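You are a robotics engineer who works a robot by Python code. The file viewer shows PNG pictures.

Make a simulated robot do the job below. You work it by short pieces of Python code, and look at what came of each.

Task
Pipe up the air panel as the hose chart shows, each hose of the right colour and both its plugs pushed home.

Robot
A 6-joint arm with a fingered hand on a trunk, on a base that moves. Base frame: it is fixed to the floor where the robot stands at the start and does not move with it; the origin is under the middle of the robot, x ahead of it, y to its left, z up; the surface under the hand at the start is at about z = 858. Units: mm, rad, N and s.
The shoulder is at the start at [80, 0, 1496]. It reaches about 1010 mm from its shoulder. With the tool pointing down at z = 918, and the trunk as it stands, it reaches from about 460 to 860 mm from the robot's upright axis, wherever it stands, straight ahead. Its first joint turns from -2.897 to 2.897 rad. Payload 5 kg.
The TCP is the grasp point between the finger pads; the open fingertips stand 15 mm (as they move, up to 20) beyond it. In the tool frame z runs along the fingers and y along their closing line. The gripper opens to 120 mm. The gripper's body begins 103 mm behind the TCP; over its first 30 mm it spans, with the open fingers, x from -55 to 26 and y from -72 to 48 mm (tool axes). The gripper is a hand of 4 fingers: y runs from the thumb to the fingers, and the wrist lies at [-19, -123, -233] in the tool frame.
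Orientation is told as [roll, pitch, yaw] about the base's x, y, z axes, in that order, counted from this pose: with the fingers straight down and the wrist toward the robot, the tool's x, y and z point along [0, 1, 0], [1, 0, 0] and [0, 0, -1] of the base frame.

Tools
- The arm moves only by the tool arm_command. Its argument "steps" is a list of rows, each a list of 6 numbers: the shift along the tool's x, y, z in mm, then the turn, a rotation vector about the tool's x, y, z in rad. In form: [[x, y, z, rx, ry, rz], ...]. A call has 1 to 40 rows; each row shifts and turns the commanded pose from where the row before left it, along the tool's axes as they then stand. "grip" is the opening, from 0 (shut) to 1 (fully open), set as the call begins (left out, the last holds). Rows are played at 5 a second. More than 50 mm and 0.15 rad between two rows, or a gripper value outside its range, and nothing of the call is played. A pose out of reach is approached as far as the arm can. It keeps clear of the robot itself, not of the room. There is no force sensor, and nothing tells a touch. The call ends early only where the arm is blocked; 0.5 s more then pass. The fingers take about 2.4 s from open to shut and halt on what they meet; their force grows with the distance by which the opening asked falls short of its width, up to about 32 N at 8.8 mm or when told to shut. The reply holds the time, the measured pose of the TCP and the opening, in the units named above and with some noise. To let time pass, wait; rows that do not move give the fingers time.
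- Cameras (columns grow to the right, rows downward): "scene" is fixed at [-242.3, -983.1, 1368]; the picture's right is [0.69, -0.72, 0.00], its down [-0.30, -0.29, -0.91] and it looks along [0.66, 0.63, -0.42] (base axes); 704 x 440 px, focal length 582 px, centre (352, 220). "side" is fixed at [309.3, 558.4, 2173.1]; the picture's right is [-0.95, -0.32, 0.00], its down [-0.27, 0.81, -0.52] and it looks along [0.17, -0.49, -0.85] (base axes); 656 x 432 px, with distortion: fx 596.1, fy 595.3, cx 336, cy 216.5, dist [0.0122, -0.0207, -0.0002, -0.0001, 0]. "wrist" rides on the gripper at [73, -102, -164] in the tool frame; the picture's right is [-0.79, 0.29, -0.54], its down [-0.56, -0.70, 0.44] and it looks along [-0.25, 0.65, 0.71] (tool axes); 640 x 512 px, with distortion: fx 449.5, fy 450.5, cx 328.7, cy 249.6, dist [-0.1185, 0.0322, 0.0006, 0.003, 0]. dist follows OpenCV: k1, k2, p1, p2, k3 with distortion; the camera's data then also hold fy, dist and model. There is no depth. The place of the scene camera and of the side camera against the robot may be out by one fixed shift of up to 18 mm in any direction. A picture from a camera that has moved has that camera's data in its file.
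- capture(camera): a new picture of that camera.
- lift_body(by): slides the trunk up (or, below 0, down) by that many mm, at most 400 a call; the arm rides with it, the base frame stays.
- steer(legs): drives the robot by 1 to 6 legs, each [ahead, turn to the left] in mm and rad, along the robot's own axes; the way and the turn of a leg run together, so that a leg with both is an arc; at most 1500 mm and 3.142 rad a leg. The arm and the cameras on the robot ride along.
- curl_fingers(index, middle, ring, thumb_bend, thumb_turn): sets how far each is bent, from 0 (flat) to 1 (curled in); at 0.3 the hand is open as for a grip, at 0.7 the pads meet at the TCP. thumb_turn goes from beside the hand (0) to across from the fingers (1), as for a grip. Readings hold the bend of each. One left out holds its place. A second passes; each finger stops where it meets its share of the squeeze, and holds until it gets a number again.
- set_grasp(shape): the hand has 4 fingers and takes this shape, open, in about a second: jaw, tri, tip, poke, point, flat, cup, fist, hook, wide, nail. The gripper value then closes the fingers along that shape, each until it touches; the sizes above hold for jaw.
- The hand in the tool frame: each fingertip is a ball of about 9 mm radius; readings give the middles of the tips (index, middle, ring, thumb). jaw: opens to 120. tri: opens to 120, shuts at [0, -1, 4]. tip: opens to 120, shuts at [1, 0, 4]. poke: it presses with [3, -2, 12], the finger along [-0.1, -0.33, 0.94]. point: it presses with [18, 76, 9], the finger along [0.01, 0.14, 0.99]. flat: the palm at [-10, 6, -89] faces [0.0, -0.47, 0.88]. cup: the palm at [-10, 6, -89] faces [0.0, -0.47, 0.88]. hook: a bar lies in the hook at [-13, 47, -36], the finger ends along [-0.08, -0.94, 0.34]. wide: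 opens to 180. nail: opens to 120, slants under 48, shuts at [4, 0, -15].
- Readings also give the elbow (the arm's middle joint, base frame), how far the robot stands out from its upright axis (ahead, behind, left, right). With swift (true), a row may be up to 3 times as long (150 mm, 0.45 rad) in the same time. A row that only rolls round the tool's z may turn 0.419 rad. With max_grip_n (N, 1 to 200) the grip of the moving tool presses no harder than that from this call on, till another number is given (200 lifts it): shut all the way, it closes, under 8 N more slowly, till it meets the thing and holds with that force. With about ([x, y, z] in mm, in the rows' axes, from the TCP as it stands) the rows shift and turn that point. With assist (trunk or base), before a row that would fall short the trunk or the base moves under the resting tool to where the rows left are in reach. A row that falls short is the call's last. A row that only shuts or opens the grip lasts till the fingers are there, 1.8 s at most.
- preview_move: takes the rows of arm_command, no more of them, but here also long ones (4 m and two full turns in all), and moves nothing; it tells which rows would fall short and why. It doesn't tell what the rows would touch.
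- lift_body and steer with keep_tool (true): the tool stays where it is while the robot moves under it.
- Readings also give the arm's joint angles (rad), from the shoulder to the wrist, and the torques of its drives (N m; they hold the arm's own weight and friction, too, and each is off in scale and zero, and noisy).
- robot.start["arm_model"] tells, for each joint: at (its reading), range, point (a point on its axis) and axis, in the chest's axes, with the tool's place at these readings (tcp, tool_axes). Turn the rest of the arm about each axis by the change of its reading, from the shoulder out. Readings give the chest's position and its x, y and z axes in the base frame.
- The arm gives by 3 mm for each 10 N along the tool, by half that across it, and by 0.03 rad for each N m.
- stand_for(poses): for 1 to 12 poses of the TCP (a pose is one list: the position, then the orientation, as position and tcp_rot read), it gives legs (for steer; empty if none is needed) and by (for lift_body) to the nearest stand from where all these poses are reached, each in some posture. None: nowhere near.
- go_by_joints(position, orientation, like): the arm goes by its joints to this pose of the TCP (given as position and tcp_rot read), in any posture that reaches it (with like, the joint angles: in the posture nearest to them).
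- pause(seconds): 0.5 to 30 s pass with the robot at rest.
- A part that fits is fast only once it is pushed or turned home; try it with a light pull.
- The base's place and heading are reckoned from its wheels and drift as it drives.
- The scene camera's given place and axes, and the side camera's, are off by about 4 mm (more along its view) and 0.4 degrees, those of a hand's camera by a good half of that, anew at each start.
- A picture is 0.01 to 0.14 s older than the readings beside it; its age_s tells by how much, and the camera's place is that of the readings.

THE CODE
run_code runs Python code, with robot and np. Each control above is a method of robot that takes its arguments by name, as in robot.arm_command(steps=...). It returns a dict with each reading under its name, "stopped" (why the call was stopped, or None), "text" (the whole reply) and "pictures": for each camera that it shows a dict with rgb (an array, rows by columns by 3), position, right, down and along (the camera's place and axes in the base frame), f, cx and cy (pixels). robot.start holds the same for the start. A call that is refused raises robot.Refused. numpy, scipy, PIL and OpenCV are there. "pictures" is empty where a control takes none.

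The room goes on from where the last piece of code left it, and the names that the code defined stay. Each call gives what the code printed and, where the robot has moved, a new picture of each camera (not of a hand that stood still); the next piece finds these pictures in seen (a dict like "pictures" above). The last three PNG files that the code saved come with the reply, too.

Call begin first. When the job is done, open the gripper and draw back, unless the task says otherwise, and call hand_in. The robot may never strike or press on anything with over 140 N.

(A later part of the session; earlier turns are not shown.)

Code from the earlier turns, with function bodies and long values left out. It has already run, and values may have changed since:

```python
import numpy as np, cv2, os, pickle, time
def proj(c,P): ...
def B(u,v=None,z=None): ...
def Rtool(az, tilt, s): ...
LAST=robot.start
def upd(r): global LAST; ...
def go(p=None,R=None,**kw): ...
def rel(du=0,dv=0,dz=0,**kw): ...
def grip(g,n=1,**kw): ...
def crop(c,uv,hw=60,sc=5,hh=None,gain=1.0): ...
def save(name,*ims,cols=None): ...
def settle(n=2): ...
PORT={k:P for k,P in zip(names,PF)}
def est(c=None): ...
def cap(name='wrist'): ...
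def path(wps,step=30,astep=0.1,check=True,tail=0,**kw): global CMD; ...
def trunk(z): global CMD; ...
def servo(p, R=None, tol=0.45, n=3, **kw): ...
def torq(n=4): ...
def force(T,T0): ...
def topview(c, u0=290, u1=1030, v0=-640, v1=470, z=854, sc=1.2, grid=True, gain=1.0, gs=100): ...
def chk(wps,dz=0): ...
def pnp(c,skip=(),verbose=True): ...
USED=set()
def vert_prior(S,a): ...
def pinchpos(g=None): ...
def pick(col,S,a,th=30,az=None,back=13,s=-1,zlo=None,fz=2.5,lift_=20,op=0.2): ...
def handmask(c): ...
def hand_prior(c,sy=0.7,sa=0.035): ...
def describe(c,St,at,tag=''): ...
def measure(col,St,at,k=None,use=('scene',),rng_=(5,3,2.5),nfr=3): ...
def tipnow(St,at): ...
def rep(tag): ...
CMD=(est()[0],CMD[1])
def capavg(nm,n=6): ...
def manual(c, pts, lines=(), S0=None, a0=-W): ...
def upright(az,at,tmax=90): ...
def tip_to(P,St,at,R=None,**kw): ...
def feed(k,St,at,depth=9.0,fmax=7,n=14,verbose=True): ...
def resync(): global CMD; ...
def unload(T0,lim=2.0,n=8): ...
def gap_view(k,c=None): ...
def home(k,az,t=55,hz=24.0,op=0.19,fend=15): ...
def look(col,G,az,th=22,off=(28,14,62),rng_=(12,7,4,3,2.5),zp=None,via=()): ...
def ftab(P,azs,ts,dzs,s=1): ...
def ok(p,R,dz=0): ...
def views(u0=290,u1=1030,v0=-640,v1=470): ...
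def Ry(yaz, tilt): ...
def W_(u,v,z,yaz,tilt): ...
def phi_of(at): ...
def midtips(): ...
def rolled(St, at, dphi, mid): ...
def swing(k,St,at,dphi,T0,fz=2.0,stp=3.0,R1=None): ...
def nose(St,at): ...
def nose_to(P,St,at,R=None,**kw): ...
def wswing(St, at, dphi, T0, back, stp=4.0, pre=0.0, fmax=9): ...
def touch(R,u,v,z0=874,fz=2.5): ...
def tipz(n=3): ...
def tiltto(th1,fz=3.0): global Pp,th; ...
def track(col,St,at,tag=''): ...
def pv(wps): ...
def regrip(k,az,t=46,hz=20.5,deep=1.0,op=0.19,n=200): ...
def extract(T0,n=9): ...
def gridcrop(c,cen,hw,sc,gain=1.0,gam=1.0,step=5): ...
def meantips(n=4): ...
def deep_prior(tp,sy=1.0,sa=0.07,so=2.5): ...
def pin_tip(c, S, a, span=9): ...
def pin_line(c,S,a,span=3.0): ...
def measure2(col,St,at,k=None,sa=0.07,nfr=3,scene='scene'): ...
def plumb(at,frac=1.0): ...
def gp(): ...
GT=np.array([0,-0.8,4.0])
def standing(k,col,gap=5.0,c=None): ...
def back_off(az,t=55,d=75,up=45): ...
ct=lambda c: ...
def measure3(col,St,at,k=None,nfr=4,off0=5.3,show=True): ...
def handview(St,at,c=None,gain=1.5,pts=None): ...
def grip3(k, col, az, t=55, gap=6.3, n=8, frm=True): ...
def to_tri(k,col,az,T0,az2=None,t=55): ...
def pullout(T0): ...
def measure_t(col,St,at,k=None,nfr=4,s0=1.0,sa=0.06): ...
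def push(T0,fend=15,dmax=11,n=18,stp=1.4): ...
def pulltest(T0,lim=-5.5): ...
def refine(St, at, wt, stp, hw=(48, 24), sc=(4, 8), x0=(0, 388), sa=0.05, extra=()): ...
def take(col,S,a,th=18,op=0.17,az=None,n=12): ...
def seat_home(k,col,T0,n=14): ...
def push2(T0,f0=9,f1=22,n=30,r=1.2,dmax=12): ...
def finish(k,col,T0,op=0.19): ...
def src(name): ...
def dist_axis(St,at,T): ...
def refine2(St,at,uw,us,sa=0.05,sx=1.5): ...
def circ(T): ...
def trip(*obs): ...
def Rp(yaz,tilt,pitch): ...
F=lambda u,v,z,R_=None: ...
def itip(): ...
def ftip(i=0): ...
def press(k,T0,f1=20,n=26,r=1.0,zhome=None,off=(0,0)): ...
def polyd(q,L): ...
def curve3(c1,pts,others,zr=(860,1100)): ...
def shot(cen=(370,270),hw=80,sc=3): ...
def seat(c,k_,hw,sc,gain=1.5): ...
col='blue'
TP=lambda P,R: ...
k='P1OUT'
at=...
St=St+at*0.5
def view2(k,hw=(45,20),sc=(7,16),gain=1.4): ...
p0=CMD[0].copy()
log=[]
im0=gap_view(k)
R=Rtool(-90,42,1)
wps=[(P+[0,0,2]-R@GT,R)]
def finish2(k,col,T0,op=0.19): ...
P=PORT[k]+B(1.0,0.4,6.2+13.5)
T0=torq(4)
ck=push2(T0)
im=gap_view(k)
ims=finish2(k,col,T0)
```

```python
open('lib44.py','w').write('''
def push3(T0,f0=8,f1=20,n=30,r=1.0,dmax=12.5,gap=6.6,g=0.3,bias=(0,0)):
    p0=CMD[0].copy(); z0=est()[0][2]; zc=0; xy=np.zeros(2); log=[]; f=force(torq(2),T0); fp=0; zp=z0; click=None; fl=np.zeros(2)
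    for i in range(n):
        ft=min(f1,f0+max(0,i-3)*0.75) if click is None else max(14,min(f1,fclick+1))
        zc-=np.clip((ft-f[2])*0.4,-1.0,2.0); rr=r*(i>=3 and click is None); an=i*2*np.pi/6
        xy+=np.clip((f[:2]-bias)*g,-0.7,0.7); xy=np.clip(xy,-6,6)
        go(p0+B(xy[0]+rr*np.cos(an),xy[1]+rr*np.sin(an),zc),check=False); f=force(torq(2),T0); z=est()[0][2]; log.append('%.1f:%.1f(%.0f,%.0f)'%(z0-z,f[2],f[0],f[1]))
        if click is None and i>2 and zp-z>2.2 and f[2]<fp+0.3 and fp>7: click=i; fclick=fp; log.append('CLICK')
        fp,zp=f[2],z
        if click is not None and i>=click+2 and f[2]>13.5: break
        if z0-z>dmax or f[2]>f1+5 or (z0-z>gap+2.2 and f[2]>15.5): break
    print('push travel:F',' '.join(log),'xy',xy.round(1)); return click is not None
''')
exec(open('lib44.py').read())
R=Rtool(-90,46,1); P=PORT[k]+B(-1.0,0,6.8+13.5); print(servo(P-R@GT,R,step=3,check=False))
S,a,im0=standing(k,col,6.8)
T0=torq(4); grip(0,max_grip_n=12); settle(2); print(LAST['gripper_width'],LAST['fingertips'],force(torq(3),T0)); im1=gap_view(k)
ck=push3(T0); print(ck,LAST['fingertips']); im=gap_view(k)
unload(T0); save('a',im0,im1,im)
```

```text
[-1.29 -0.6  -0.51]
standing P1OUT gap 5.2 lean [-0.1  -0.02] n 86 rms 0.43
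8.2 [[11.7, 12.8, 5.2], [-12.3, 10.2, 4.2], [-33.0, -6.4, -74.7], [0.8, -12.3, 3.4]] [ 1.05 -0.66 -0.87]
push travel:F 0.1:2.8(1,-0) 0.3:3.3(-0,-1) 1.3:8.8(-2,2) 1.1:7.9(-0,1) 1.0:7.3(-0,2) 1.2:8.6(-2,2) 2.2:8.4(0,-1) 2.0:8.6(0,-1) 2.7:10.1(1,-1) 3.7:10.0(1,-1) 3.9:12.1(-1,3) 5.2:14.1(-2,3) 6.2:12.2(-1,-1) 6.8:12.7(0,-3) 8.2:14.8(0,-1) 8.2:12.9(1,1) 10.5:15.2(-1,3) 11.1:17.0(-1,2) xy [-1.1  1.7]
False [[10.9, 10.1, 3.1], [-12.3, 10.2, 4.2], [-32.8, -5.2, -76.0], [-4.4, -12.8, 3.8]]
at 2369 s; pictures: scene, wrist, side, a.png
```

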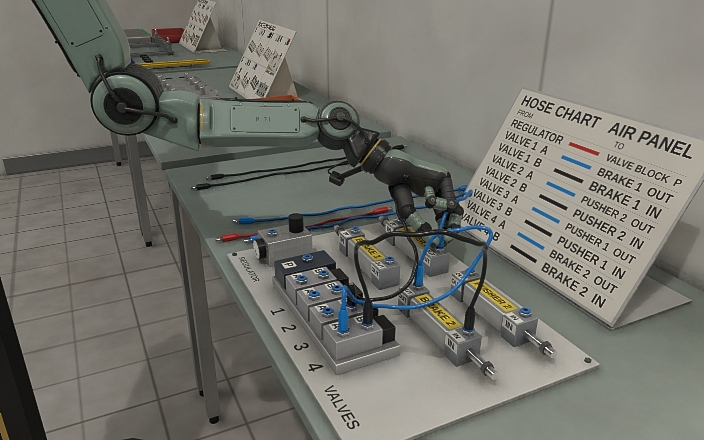

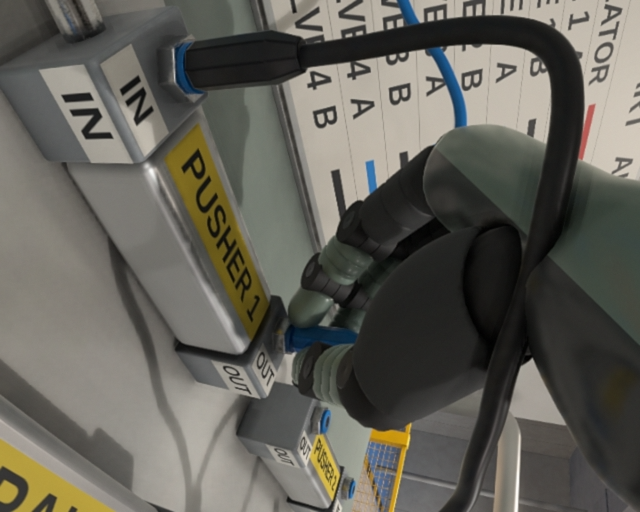

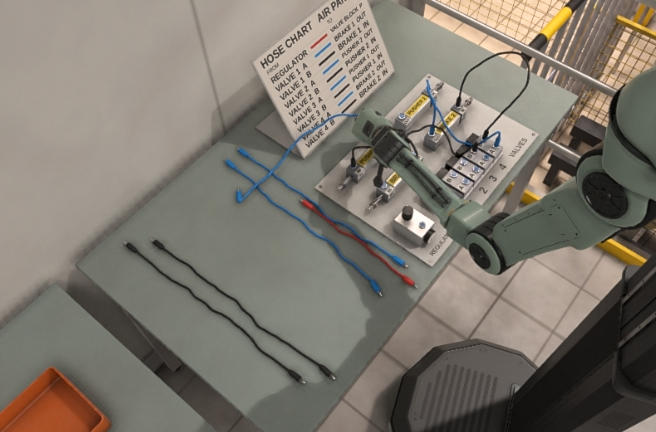

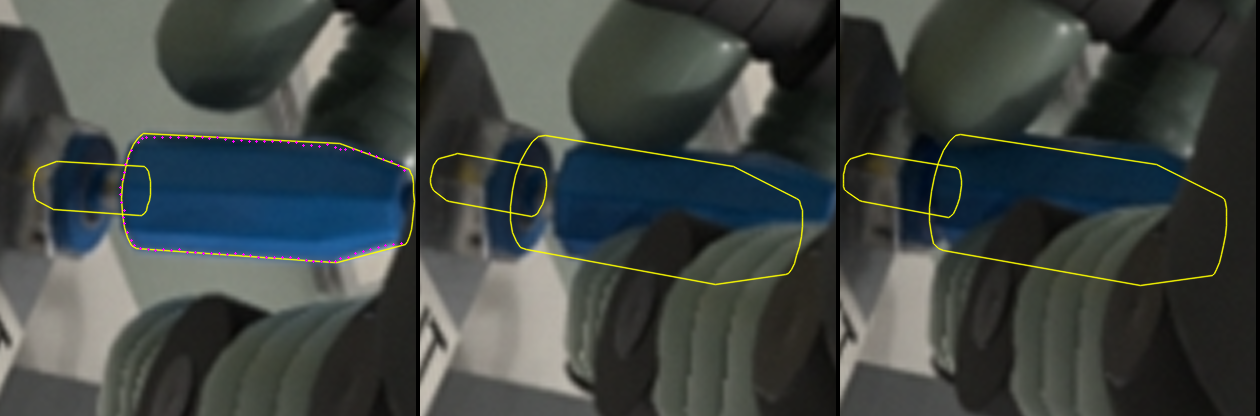

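```python
ims=finish2(k,col,T0); save('a',*ims,gridcrop(capavg('side',4),(245,185),30,7,gain=1.4,step=10))
```

```text
pull F -7.8 rise 3.1
pressed again 10.042292581806473
at 2391 s; pictures: scene, wrist, side, a.png
```

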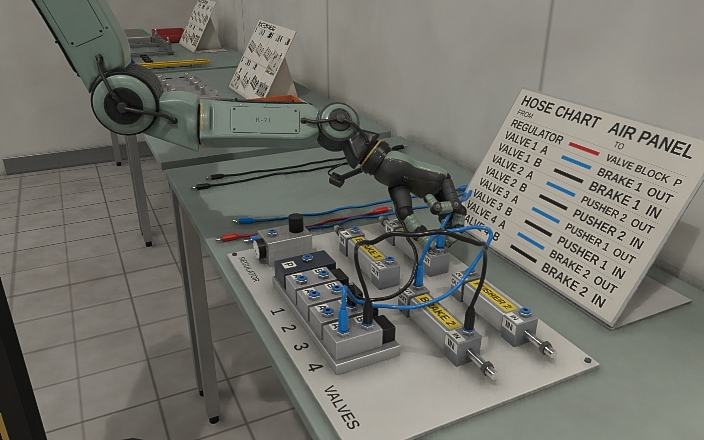

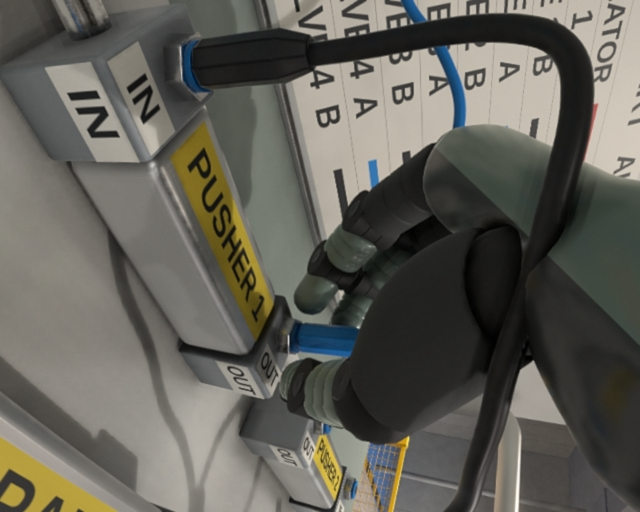

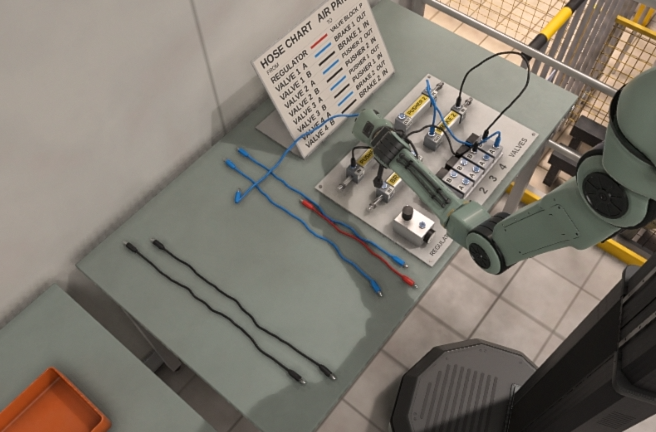

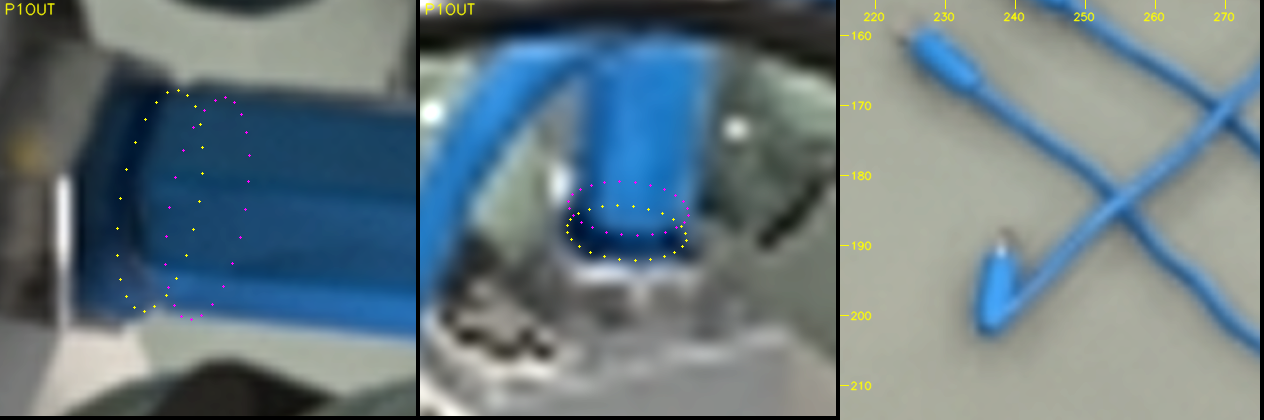

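```python
cw=capavg('wrist',5)
save('a',gridcrop(cw,(192,66),40,10,gain=1.5,gam=0.7,step=10),gridcrop(cw,(297,338),22,18,gain=2.0,gam=0.7,step=5))
for k_ in ('P1IN','P1OUT'):
    d=PORT[k_]-cw['position']; print(k_,np.linalg.norm(d),np.degrees(np.arcsin(-d[2]/np.linalg.norm(d))),proj(cw,[PORT[k_],PORT[k_]+[0,0,1]]))
```

```text
P1IN 136.64483178905158 33.76326854935499 [[206.71  64.9 ]
 [209.72  64.68]]
P1OUT 214.92590575548468 20.69665930903947 [[300.22 337.36]
 [302.18 337.7 ]]
at 2391 s; pictures: a.png
```

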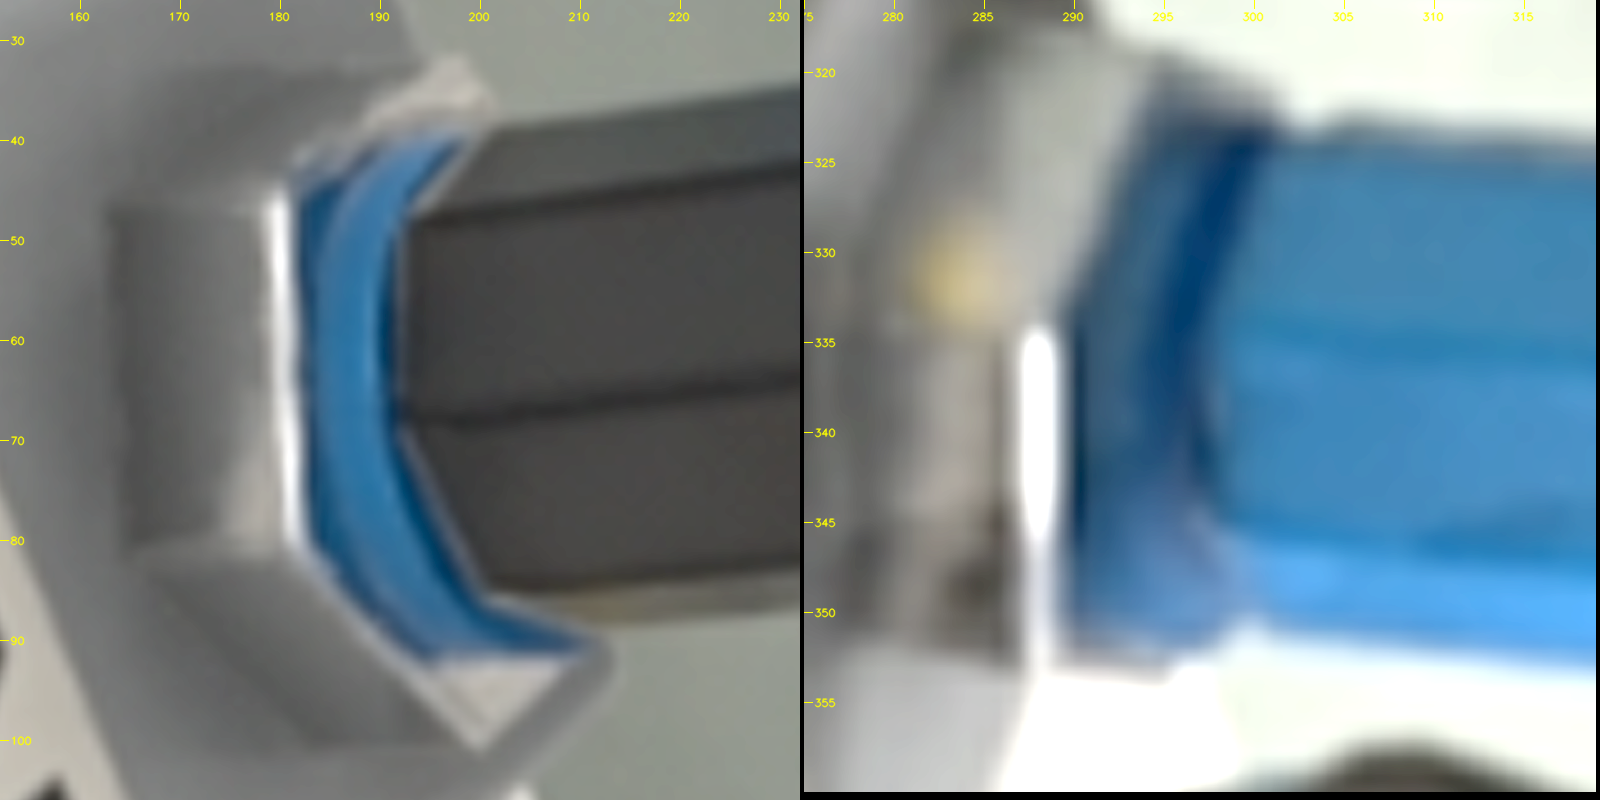

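```python
R=Rtool(-90,42,1); P=PORT[k]+B(-0.5,0,1+17); print(servo(P-R@GT,R,step=3,check=False))
T0=torq(4); grip(0,max_grip_n=14); settle(2); print(LAST['gripper_width'],LAST['fingertips'],force(torq(3),T0))
ck=push3(T0,f0=11,f1=19,n=18,dmax=8,gap=5); print(ck,LAST['fingertips']); c1=capavg('wrist',3)
unload(T0); grip(0.19,max_grip_n=200); settle(1); resync(); cw=capavg('wrist',4)
save('a',gridcrop(c1,proj(c1,PORT[k])[0],22,18,gain=2.0,gam=0.7,step=5),gridcrop(cw,proj(cw,PORT[k])[0],22,18,gain=2.0,gam=0.7,step=5))
```

```text
[ 0.36  0.07 -0.41]
3.2 [[11.2, 11.1, 4.8], [-11.1, 7.5, 4.7], [-32.7, -5.0, -77.1], [-0.6, -13.9, 3.5]] [-0.82  0.99 -1.35]
push travel:F -0.1:1.6(1,-0) 1.0:3.3(-0,-0) 1.0:8.7(-2,1) 0.3:8.1(1,-0) 1.7:9.1(-0,0) 2.3:10.5(-1,2) 3.2:11.6(-1,-0) 2.7:12.4(0,-1) 3.8:14.7(-0,-1) 3.1:14.6(0,0) 3.6:14.8(1,1) 4.5:14.5(-2,-0) 5.7:16.2(-2,-1) 6.0:18.2(-2,-1) 5.3:18.6(-0,-0) 5.4:16.6(3,-1) 7.2:17.8(2,1) 7.7:19.3(-3,2) xy [-1.3  0.6]
False [[10.9, 7.7, 4.4], [-11.1, 7.5, 4.7], [-32.7, -5.0, -77.1], [-4.0, -15.5, 2.9]]
at 2427 s; pictures: scene, wrist, side, a.png
```

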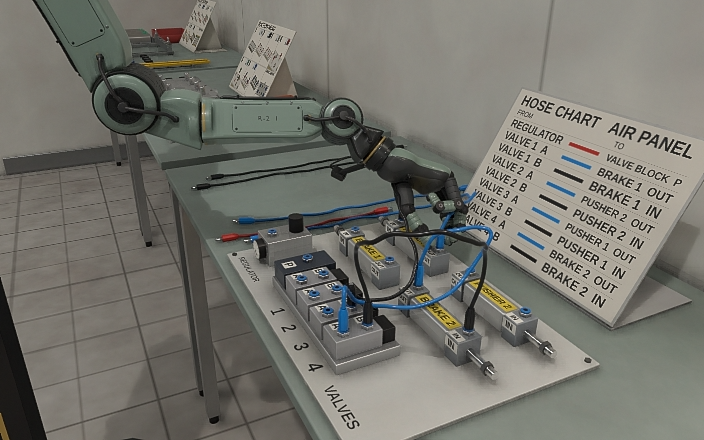

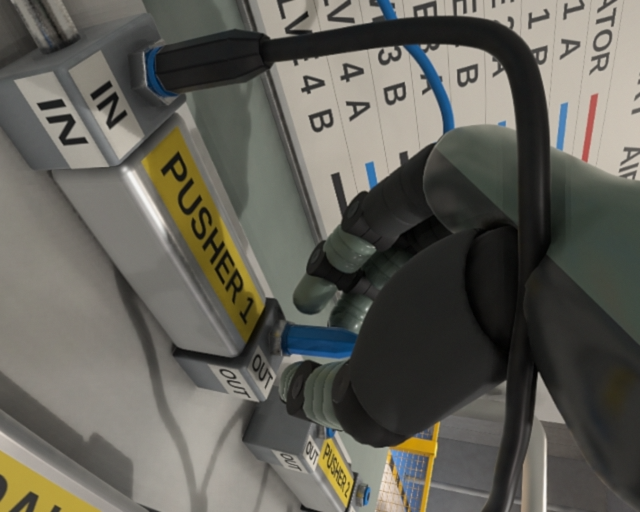

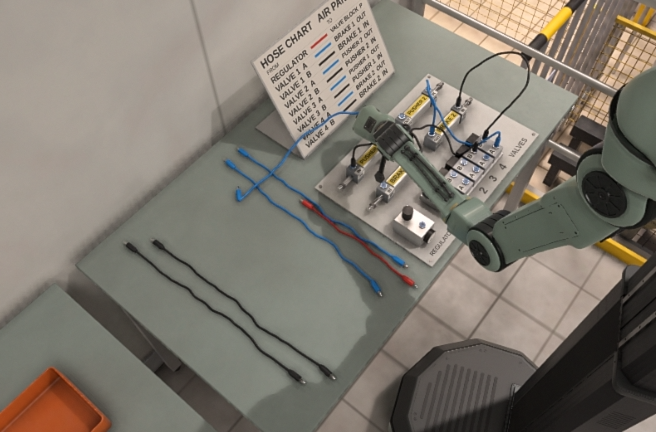

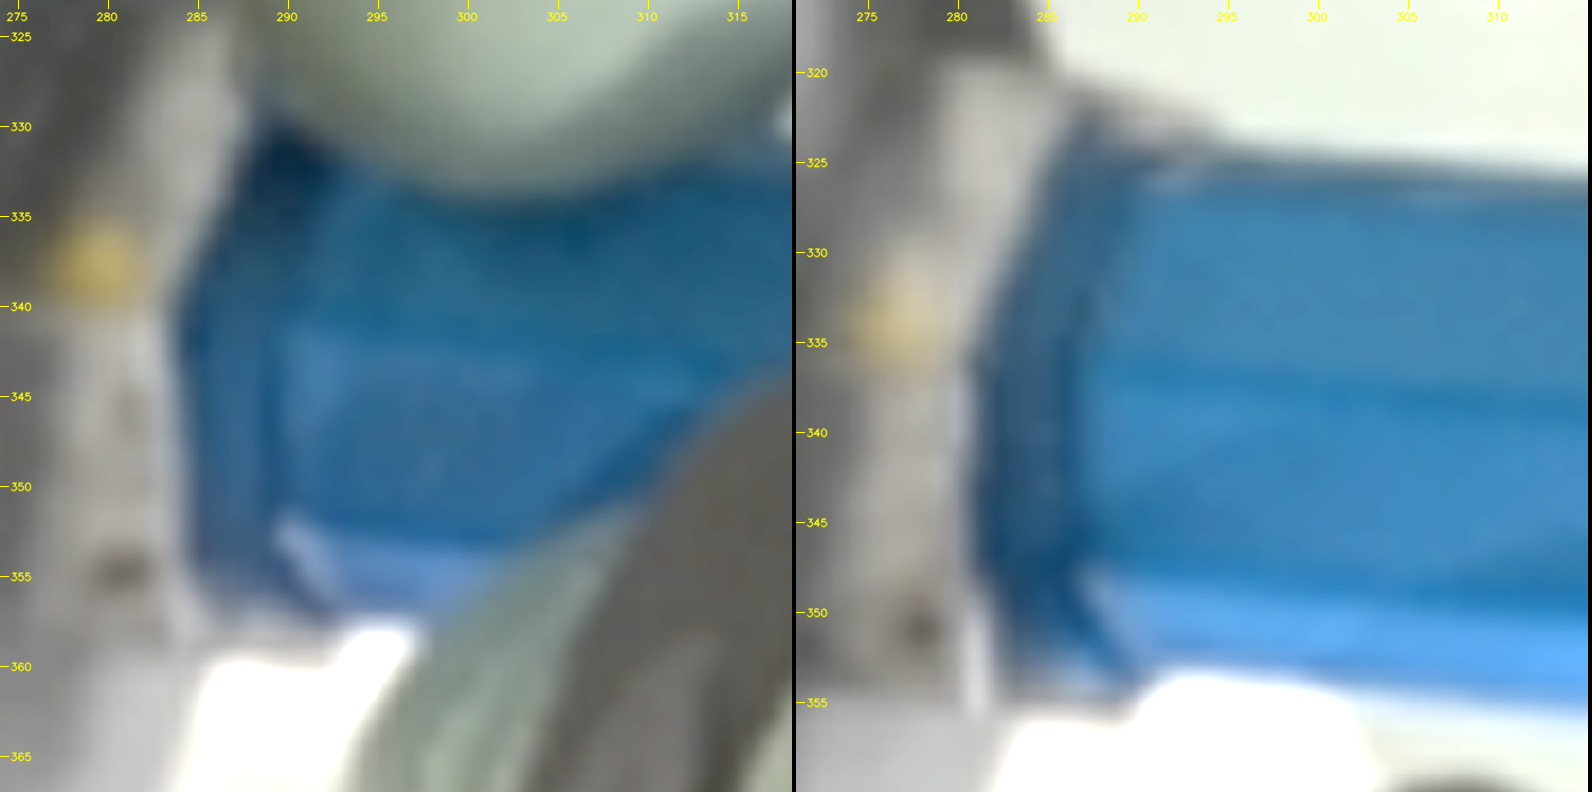

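```python
USED.add('P1OUT'); ims=[]
for d in [(0,25,30),(5,25,45),(5,20,60)]:
    rel(*d,step=12,tail=1); ims.append(crop(capavg('scene',2),(420,200),100,3,gain=1.3))
save('a',*ims)
```

```text
at 2431 s; pictures: scene, wrist, side, a.png
```

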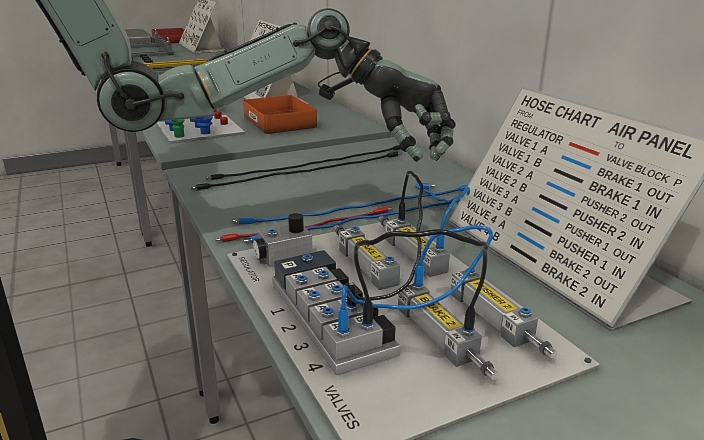

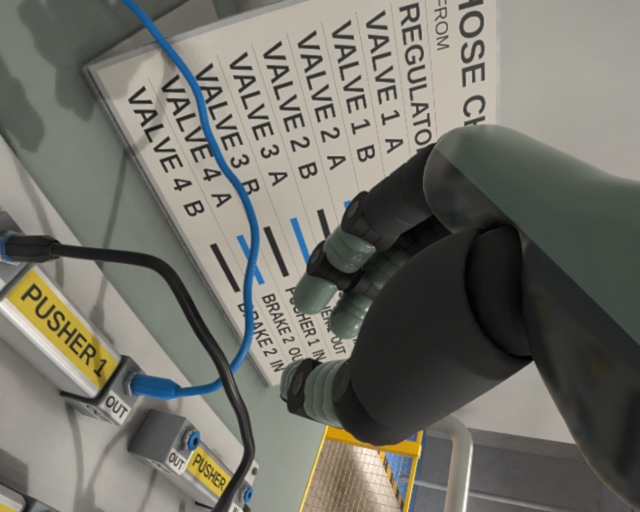

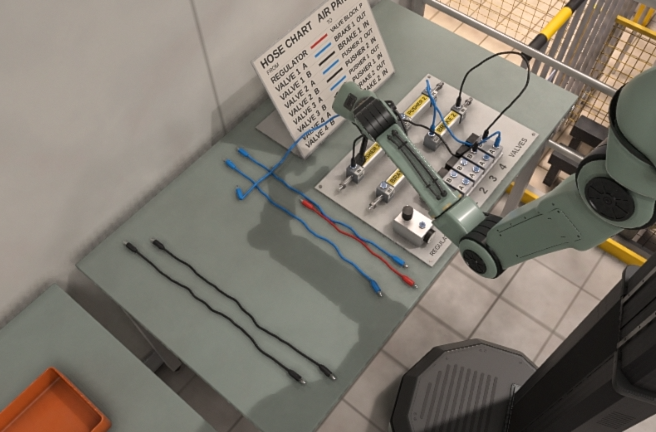

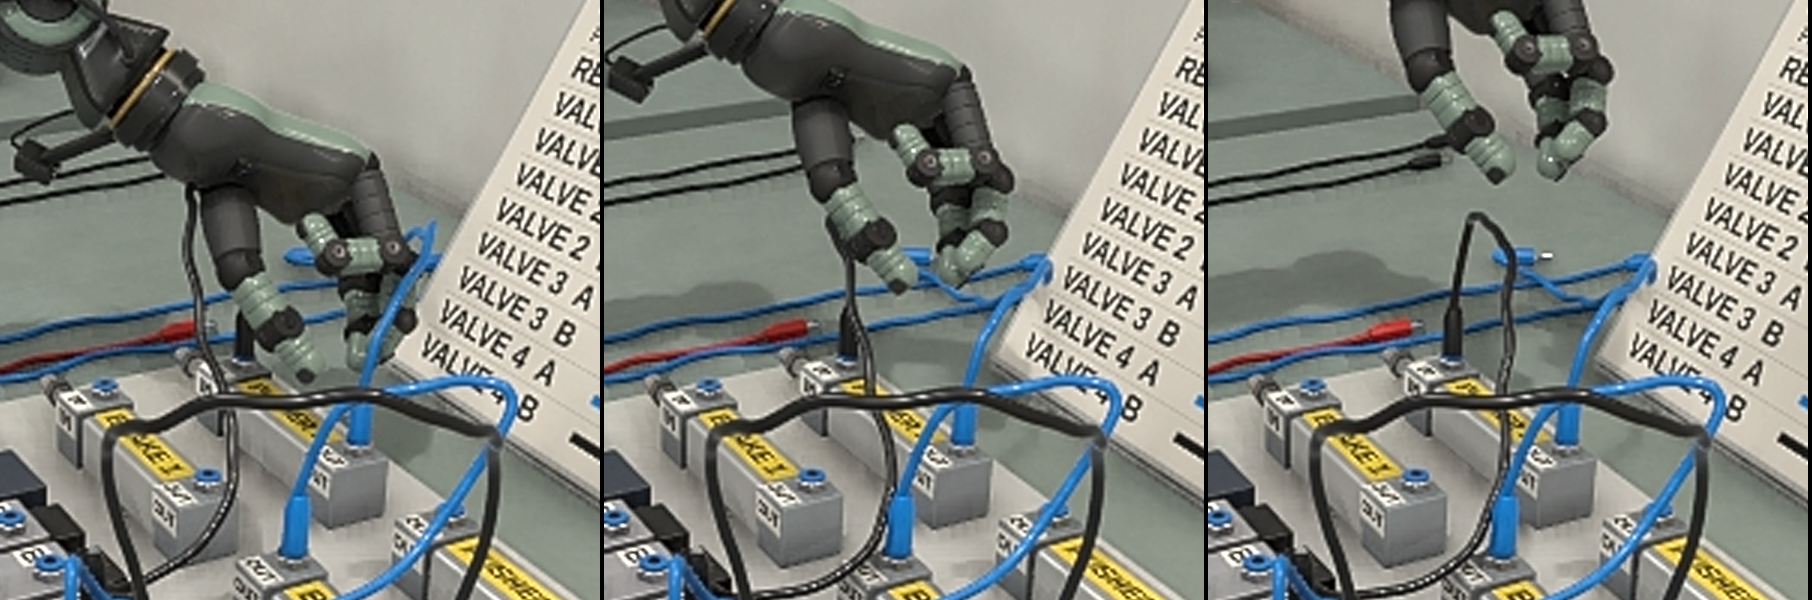

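```python
upd(robot.set_grasp(shape='nail')); grip(0.18,max_grip_n=200)
wps=[W_(680,-60,1080,-10,15),W_(740,40,1020,-40,0)]
assert chk(wps); path(wps,step=30,tail=1); trunk(1400)
cd=capavg('side',4); cw=cap()
save('a',topview(cd,u0=650,u1=1000,v0=-200,v1=250,sc=2.5,gain=1.3,gs=50))
save('b',topview(cw,u0=650,u1=1000,v0=-200,v1=250,sc=2.5,gain=1.3,gs=50))
```

```text
sim err 0.0 margin 0.59 jump 0.14 [ 0.22  0.48  1.31 -0.47 -1.35  0.83]
at 2441 s; pictures: scene, wrist, side, a.png, b.png
```

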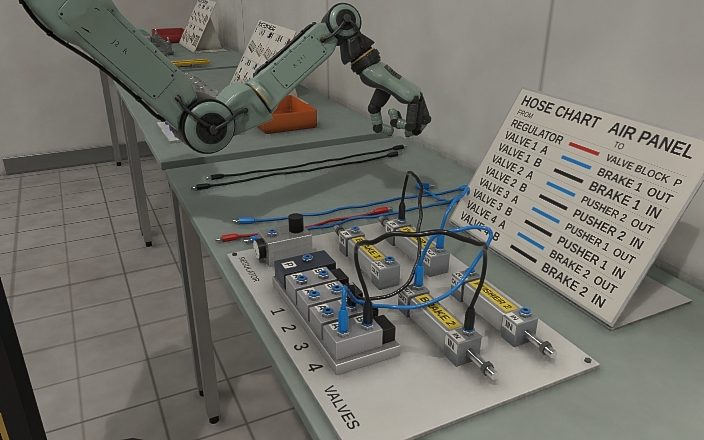

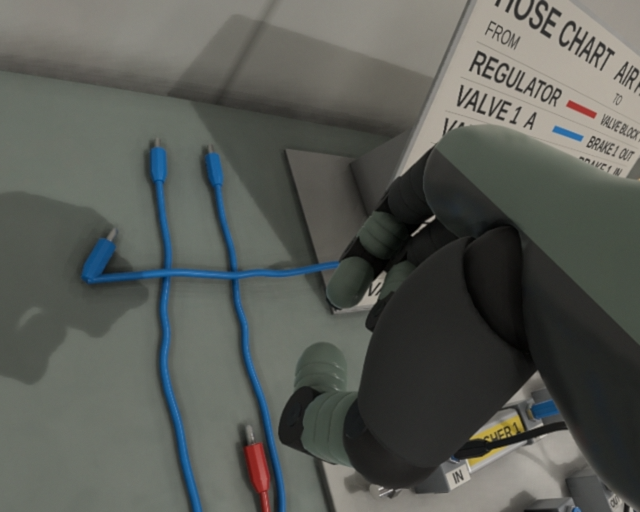

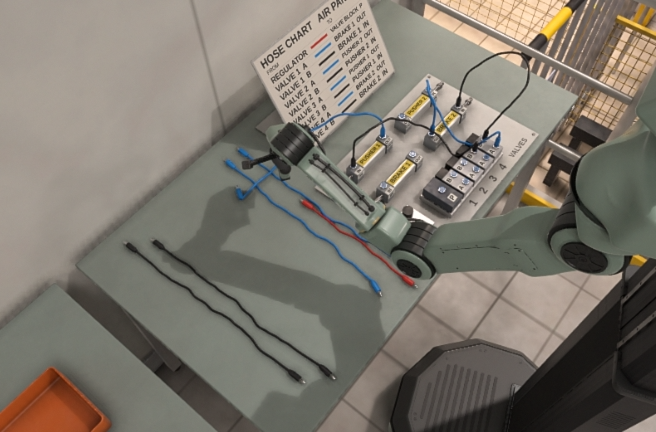

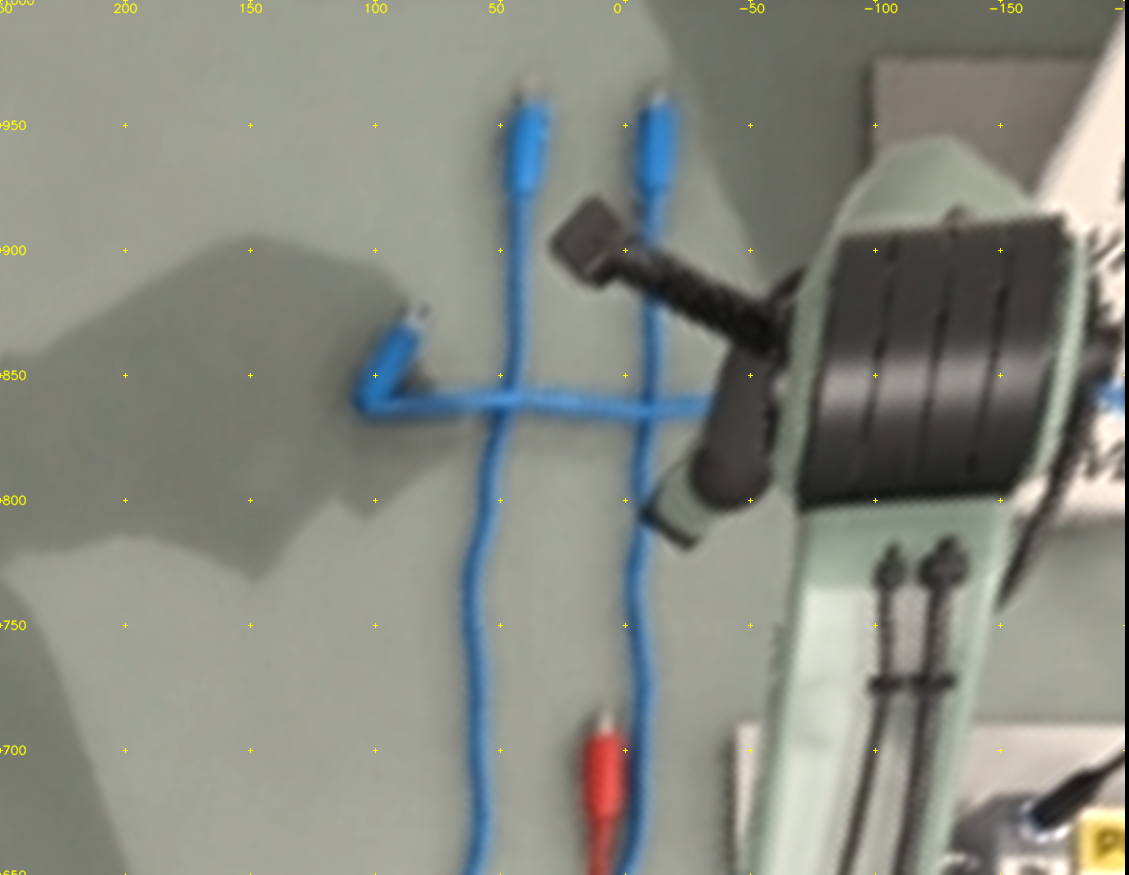

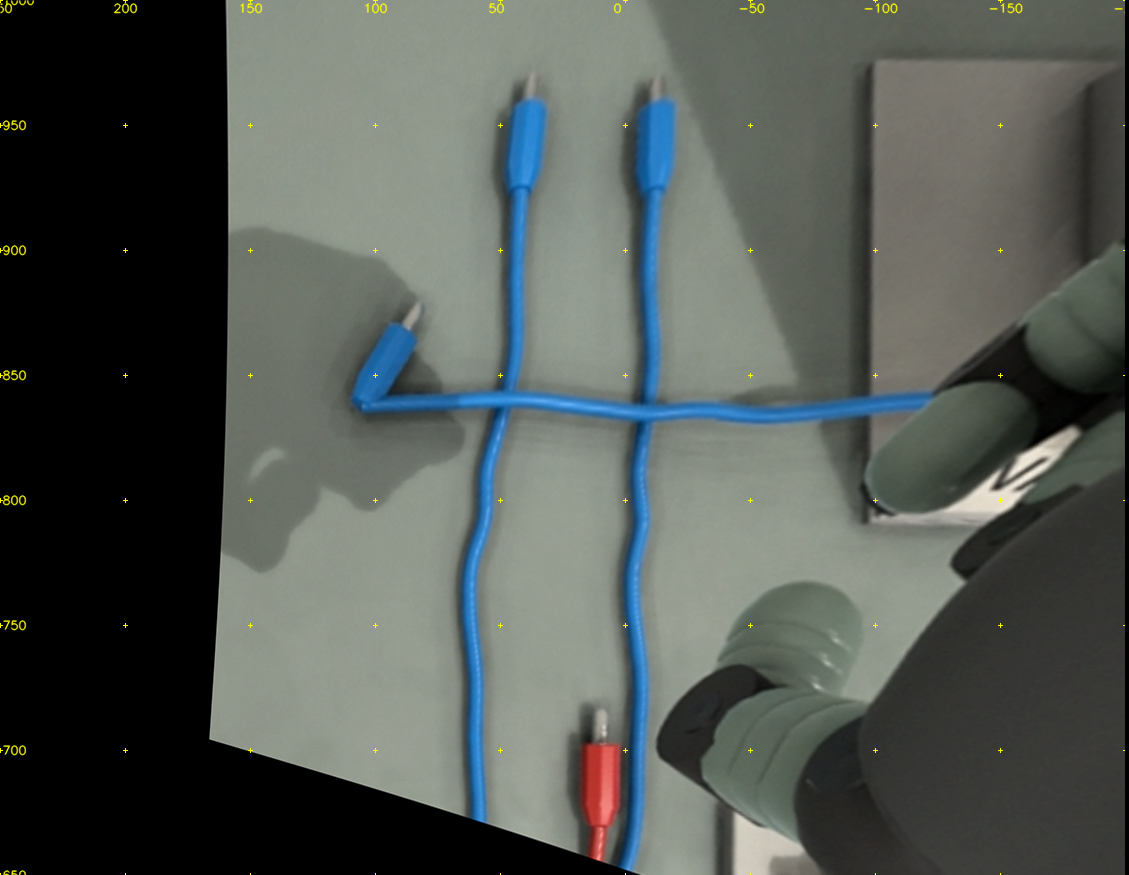

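```python
upd(robot.set_grasp(shape='point')); settle(1); GI=np.array(LAST['fingertips'][0]); print(GI)
R=Rp(-10,0,0)
arc=[(866,66),(871,85),(872,103),(868,120),(858,134),(845,141)]
for w in arc: print(ok(*F(w[0],w[1],861)),end=' ')
wps=[F(840,50,960),F(866,66,885)]
assert chk(wps+[F(w[0],w[1],861) for w in arc]); path(wps,step=25); print(servo(*F(866,66,872),step=6))
cw=cap(); save('a',crop(cw,(330,230),90,4,gain=1.3),crop(capavg('scene',3),(432,180),30,12,gain=1.3))
```

```text
[17.7 75.  -0.3]
0.80 0.75 0.73 0.74 0.80 0.88 sim err 0.0 margin 0.39 jump 0.10 [ 0.16  0.53  1.22 -0.24 -1.15  0.4 ]
[ 0.07  0.13 -0.36]
at 2447 s; pictures: scene, wrist, side, a.png
```

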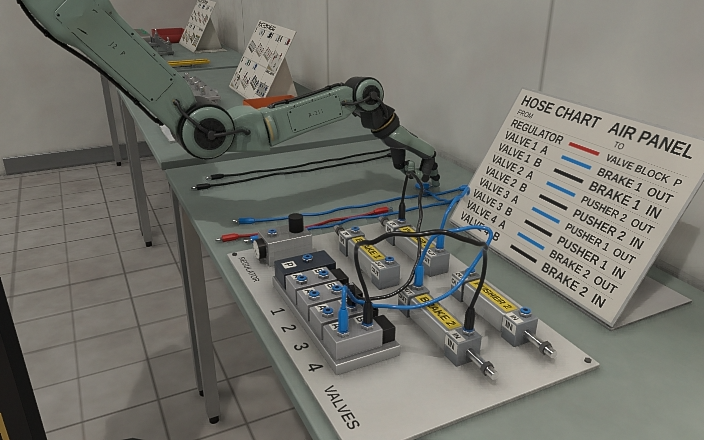

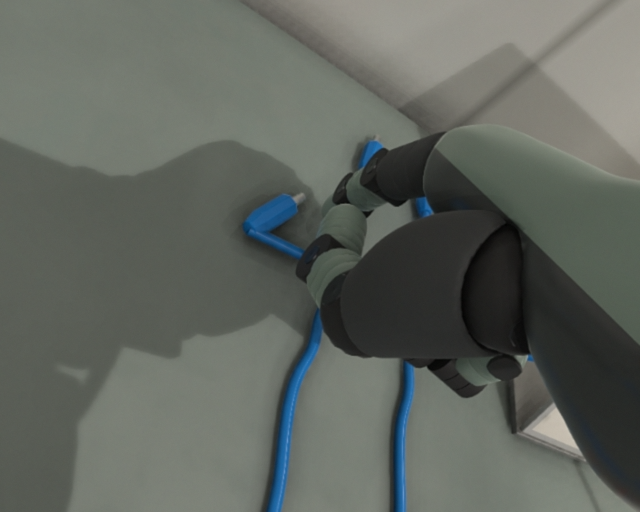

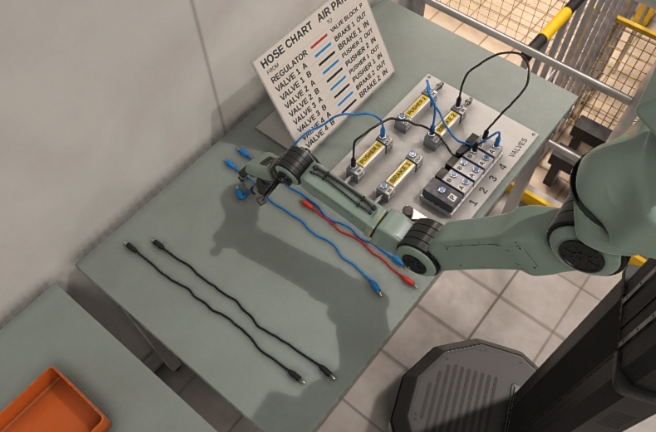

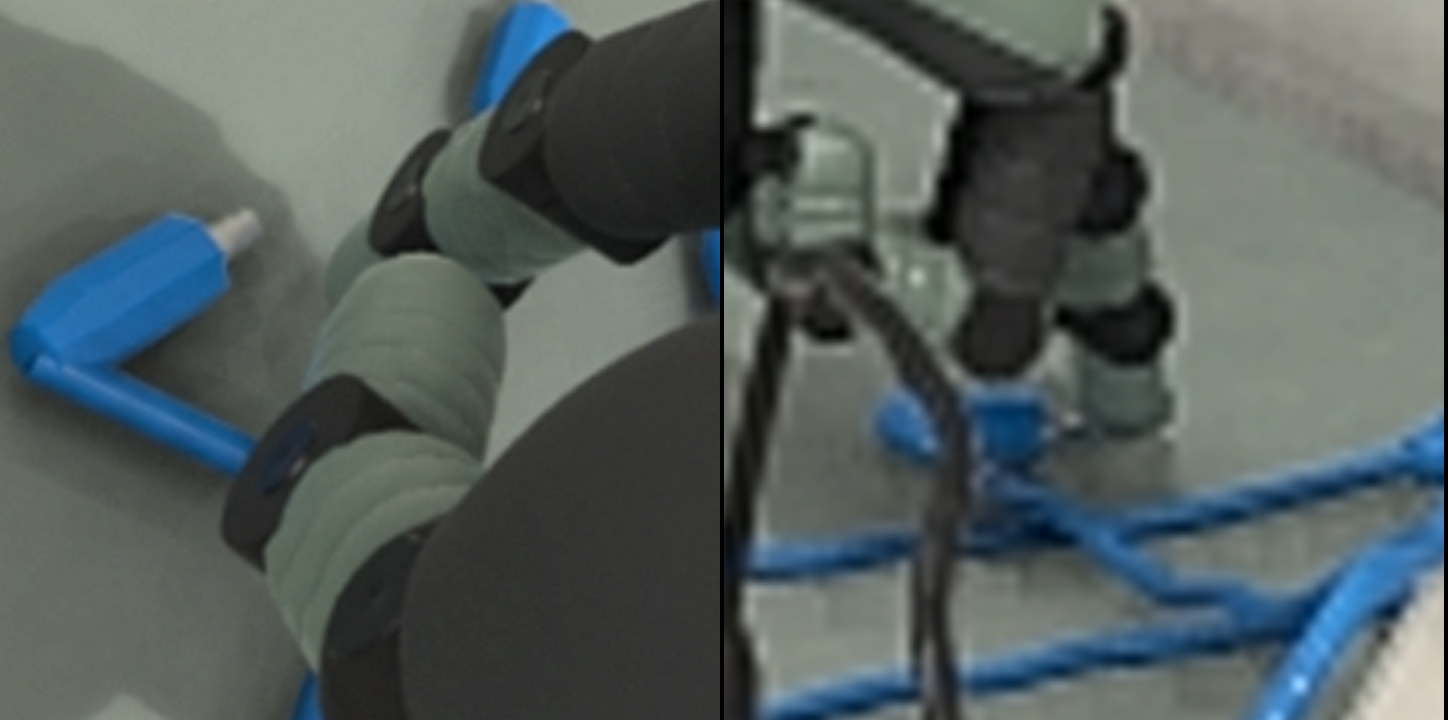

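```python
T0=torq(3)
for z in (866,863,861):
    path([F(864,68,z)],step=3,check=False); f=force(torq(2),T0)
    if f[2]>2: z+=1.5; break
print(itip(),f); ims=[]
for w in [(866,84),(868,100),(866,116),(858,130),(846,138)]:
    path([F(w[0],w[1],z)],step=5,check=False,tail=1); ims.append(crop(cap(),(310,230),75,2.5,gain=1.3))
print(force(torq(2),T0))
save('a',*ims)
```

```text
[863.3  68.8 860.2] [-0.47  0.04  0.33]
[-1.01  0.81  1.58]
at 2458 s; pictures: scene, wrist, side, a.png
```

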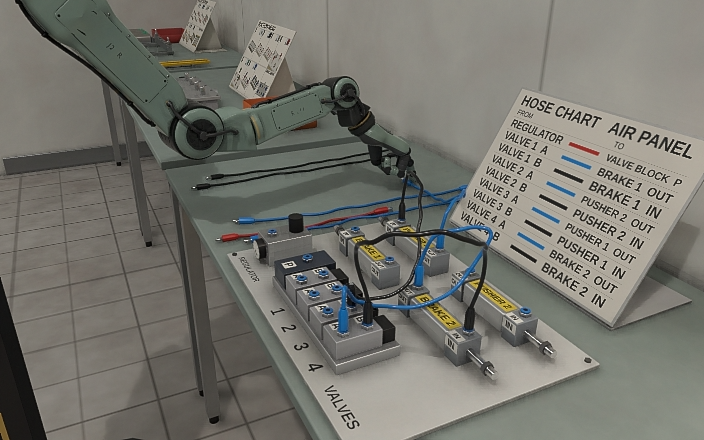

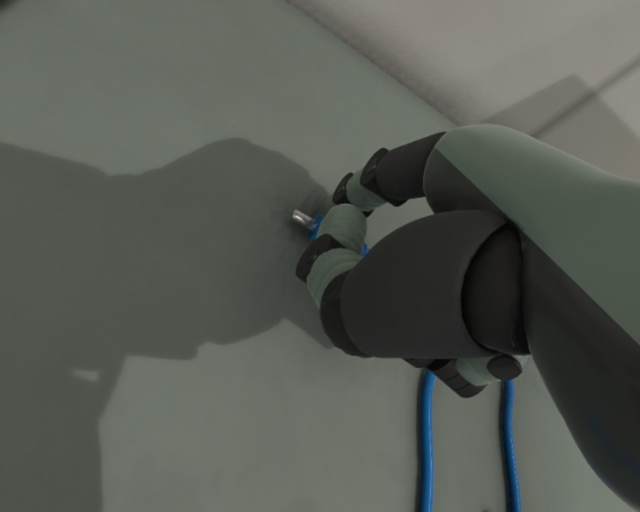

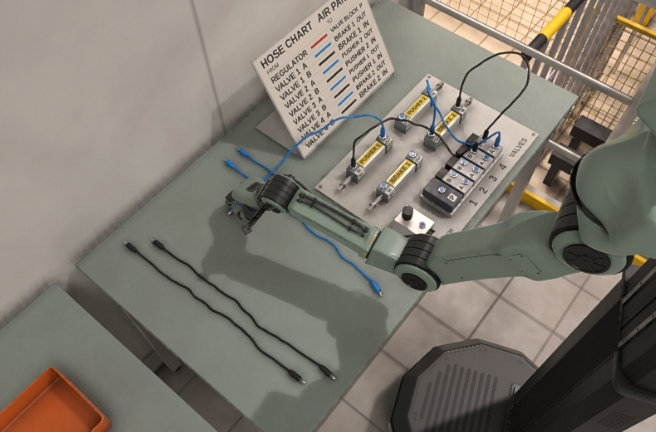

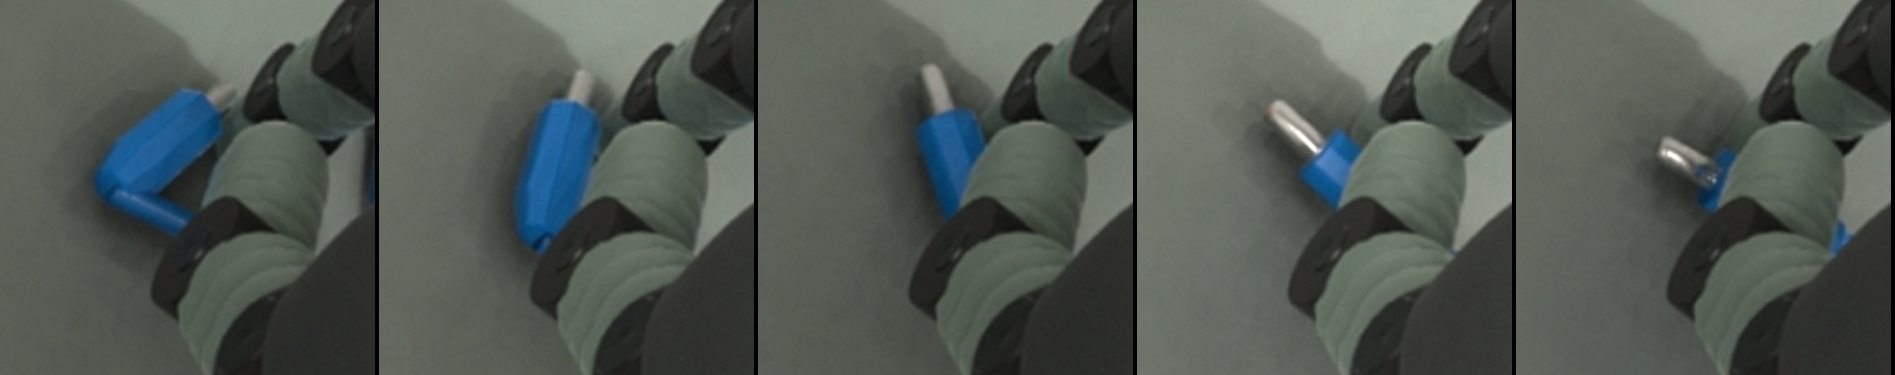

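```python
path([F(856,138,866),F(850,125,950)],step=15,tail=1)
upd(robot.set_grasp(shape='nail')); grip(0.18,max_grip_n=200)
cw=cap(); cd=capavg('side',3)
save('a',topview(cw,u0=720,u1=950,v0=-50,v1=250,sc=2.5,gain=1.3,gs=50),topview(cd,u0=720,u1=950,v0=-50,v1=250,sc=2.5,gain=1.3,gs=50))
```

```text
at 2463 s; pictures: scene, wrist, side, a.png
```

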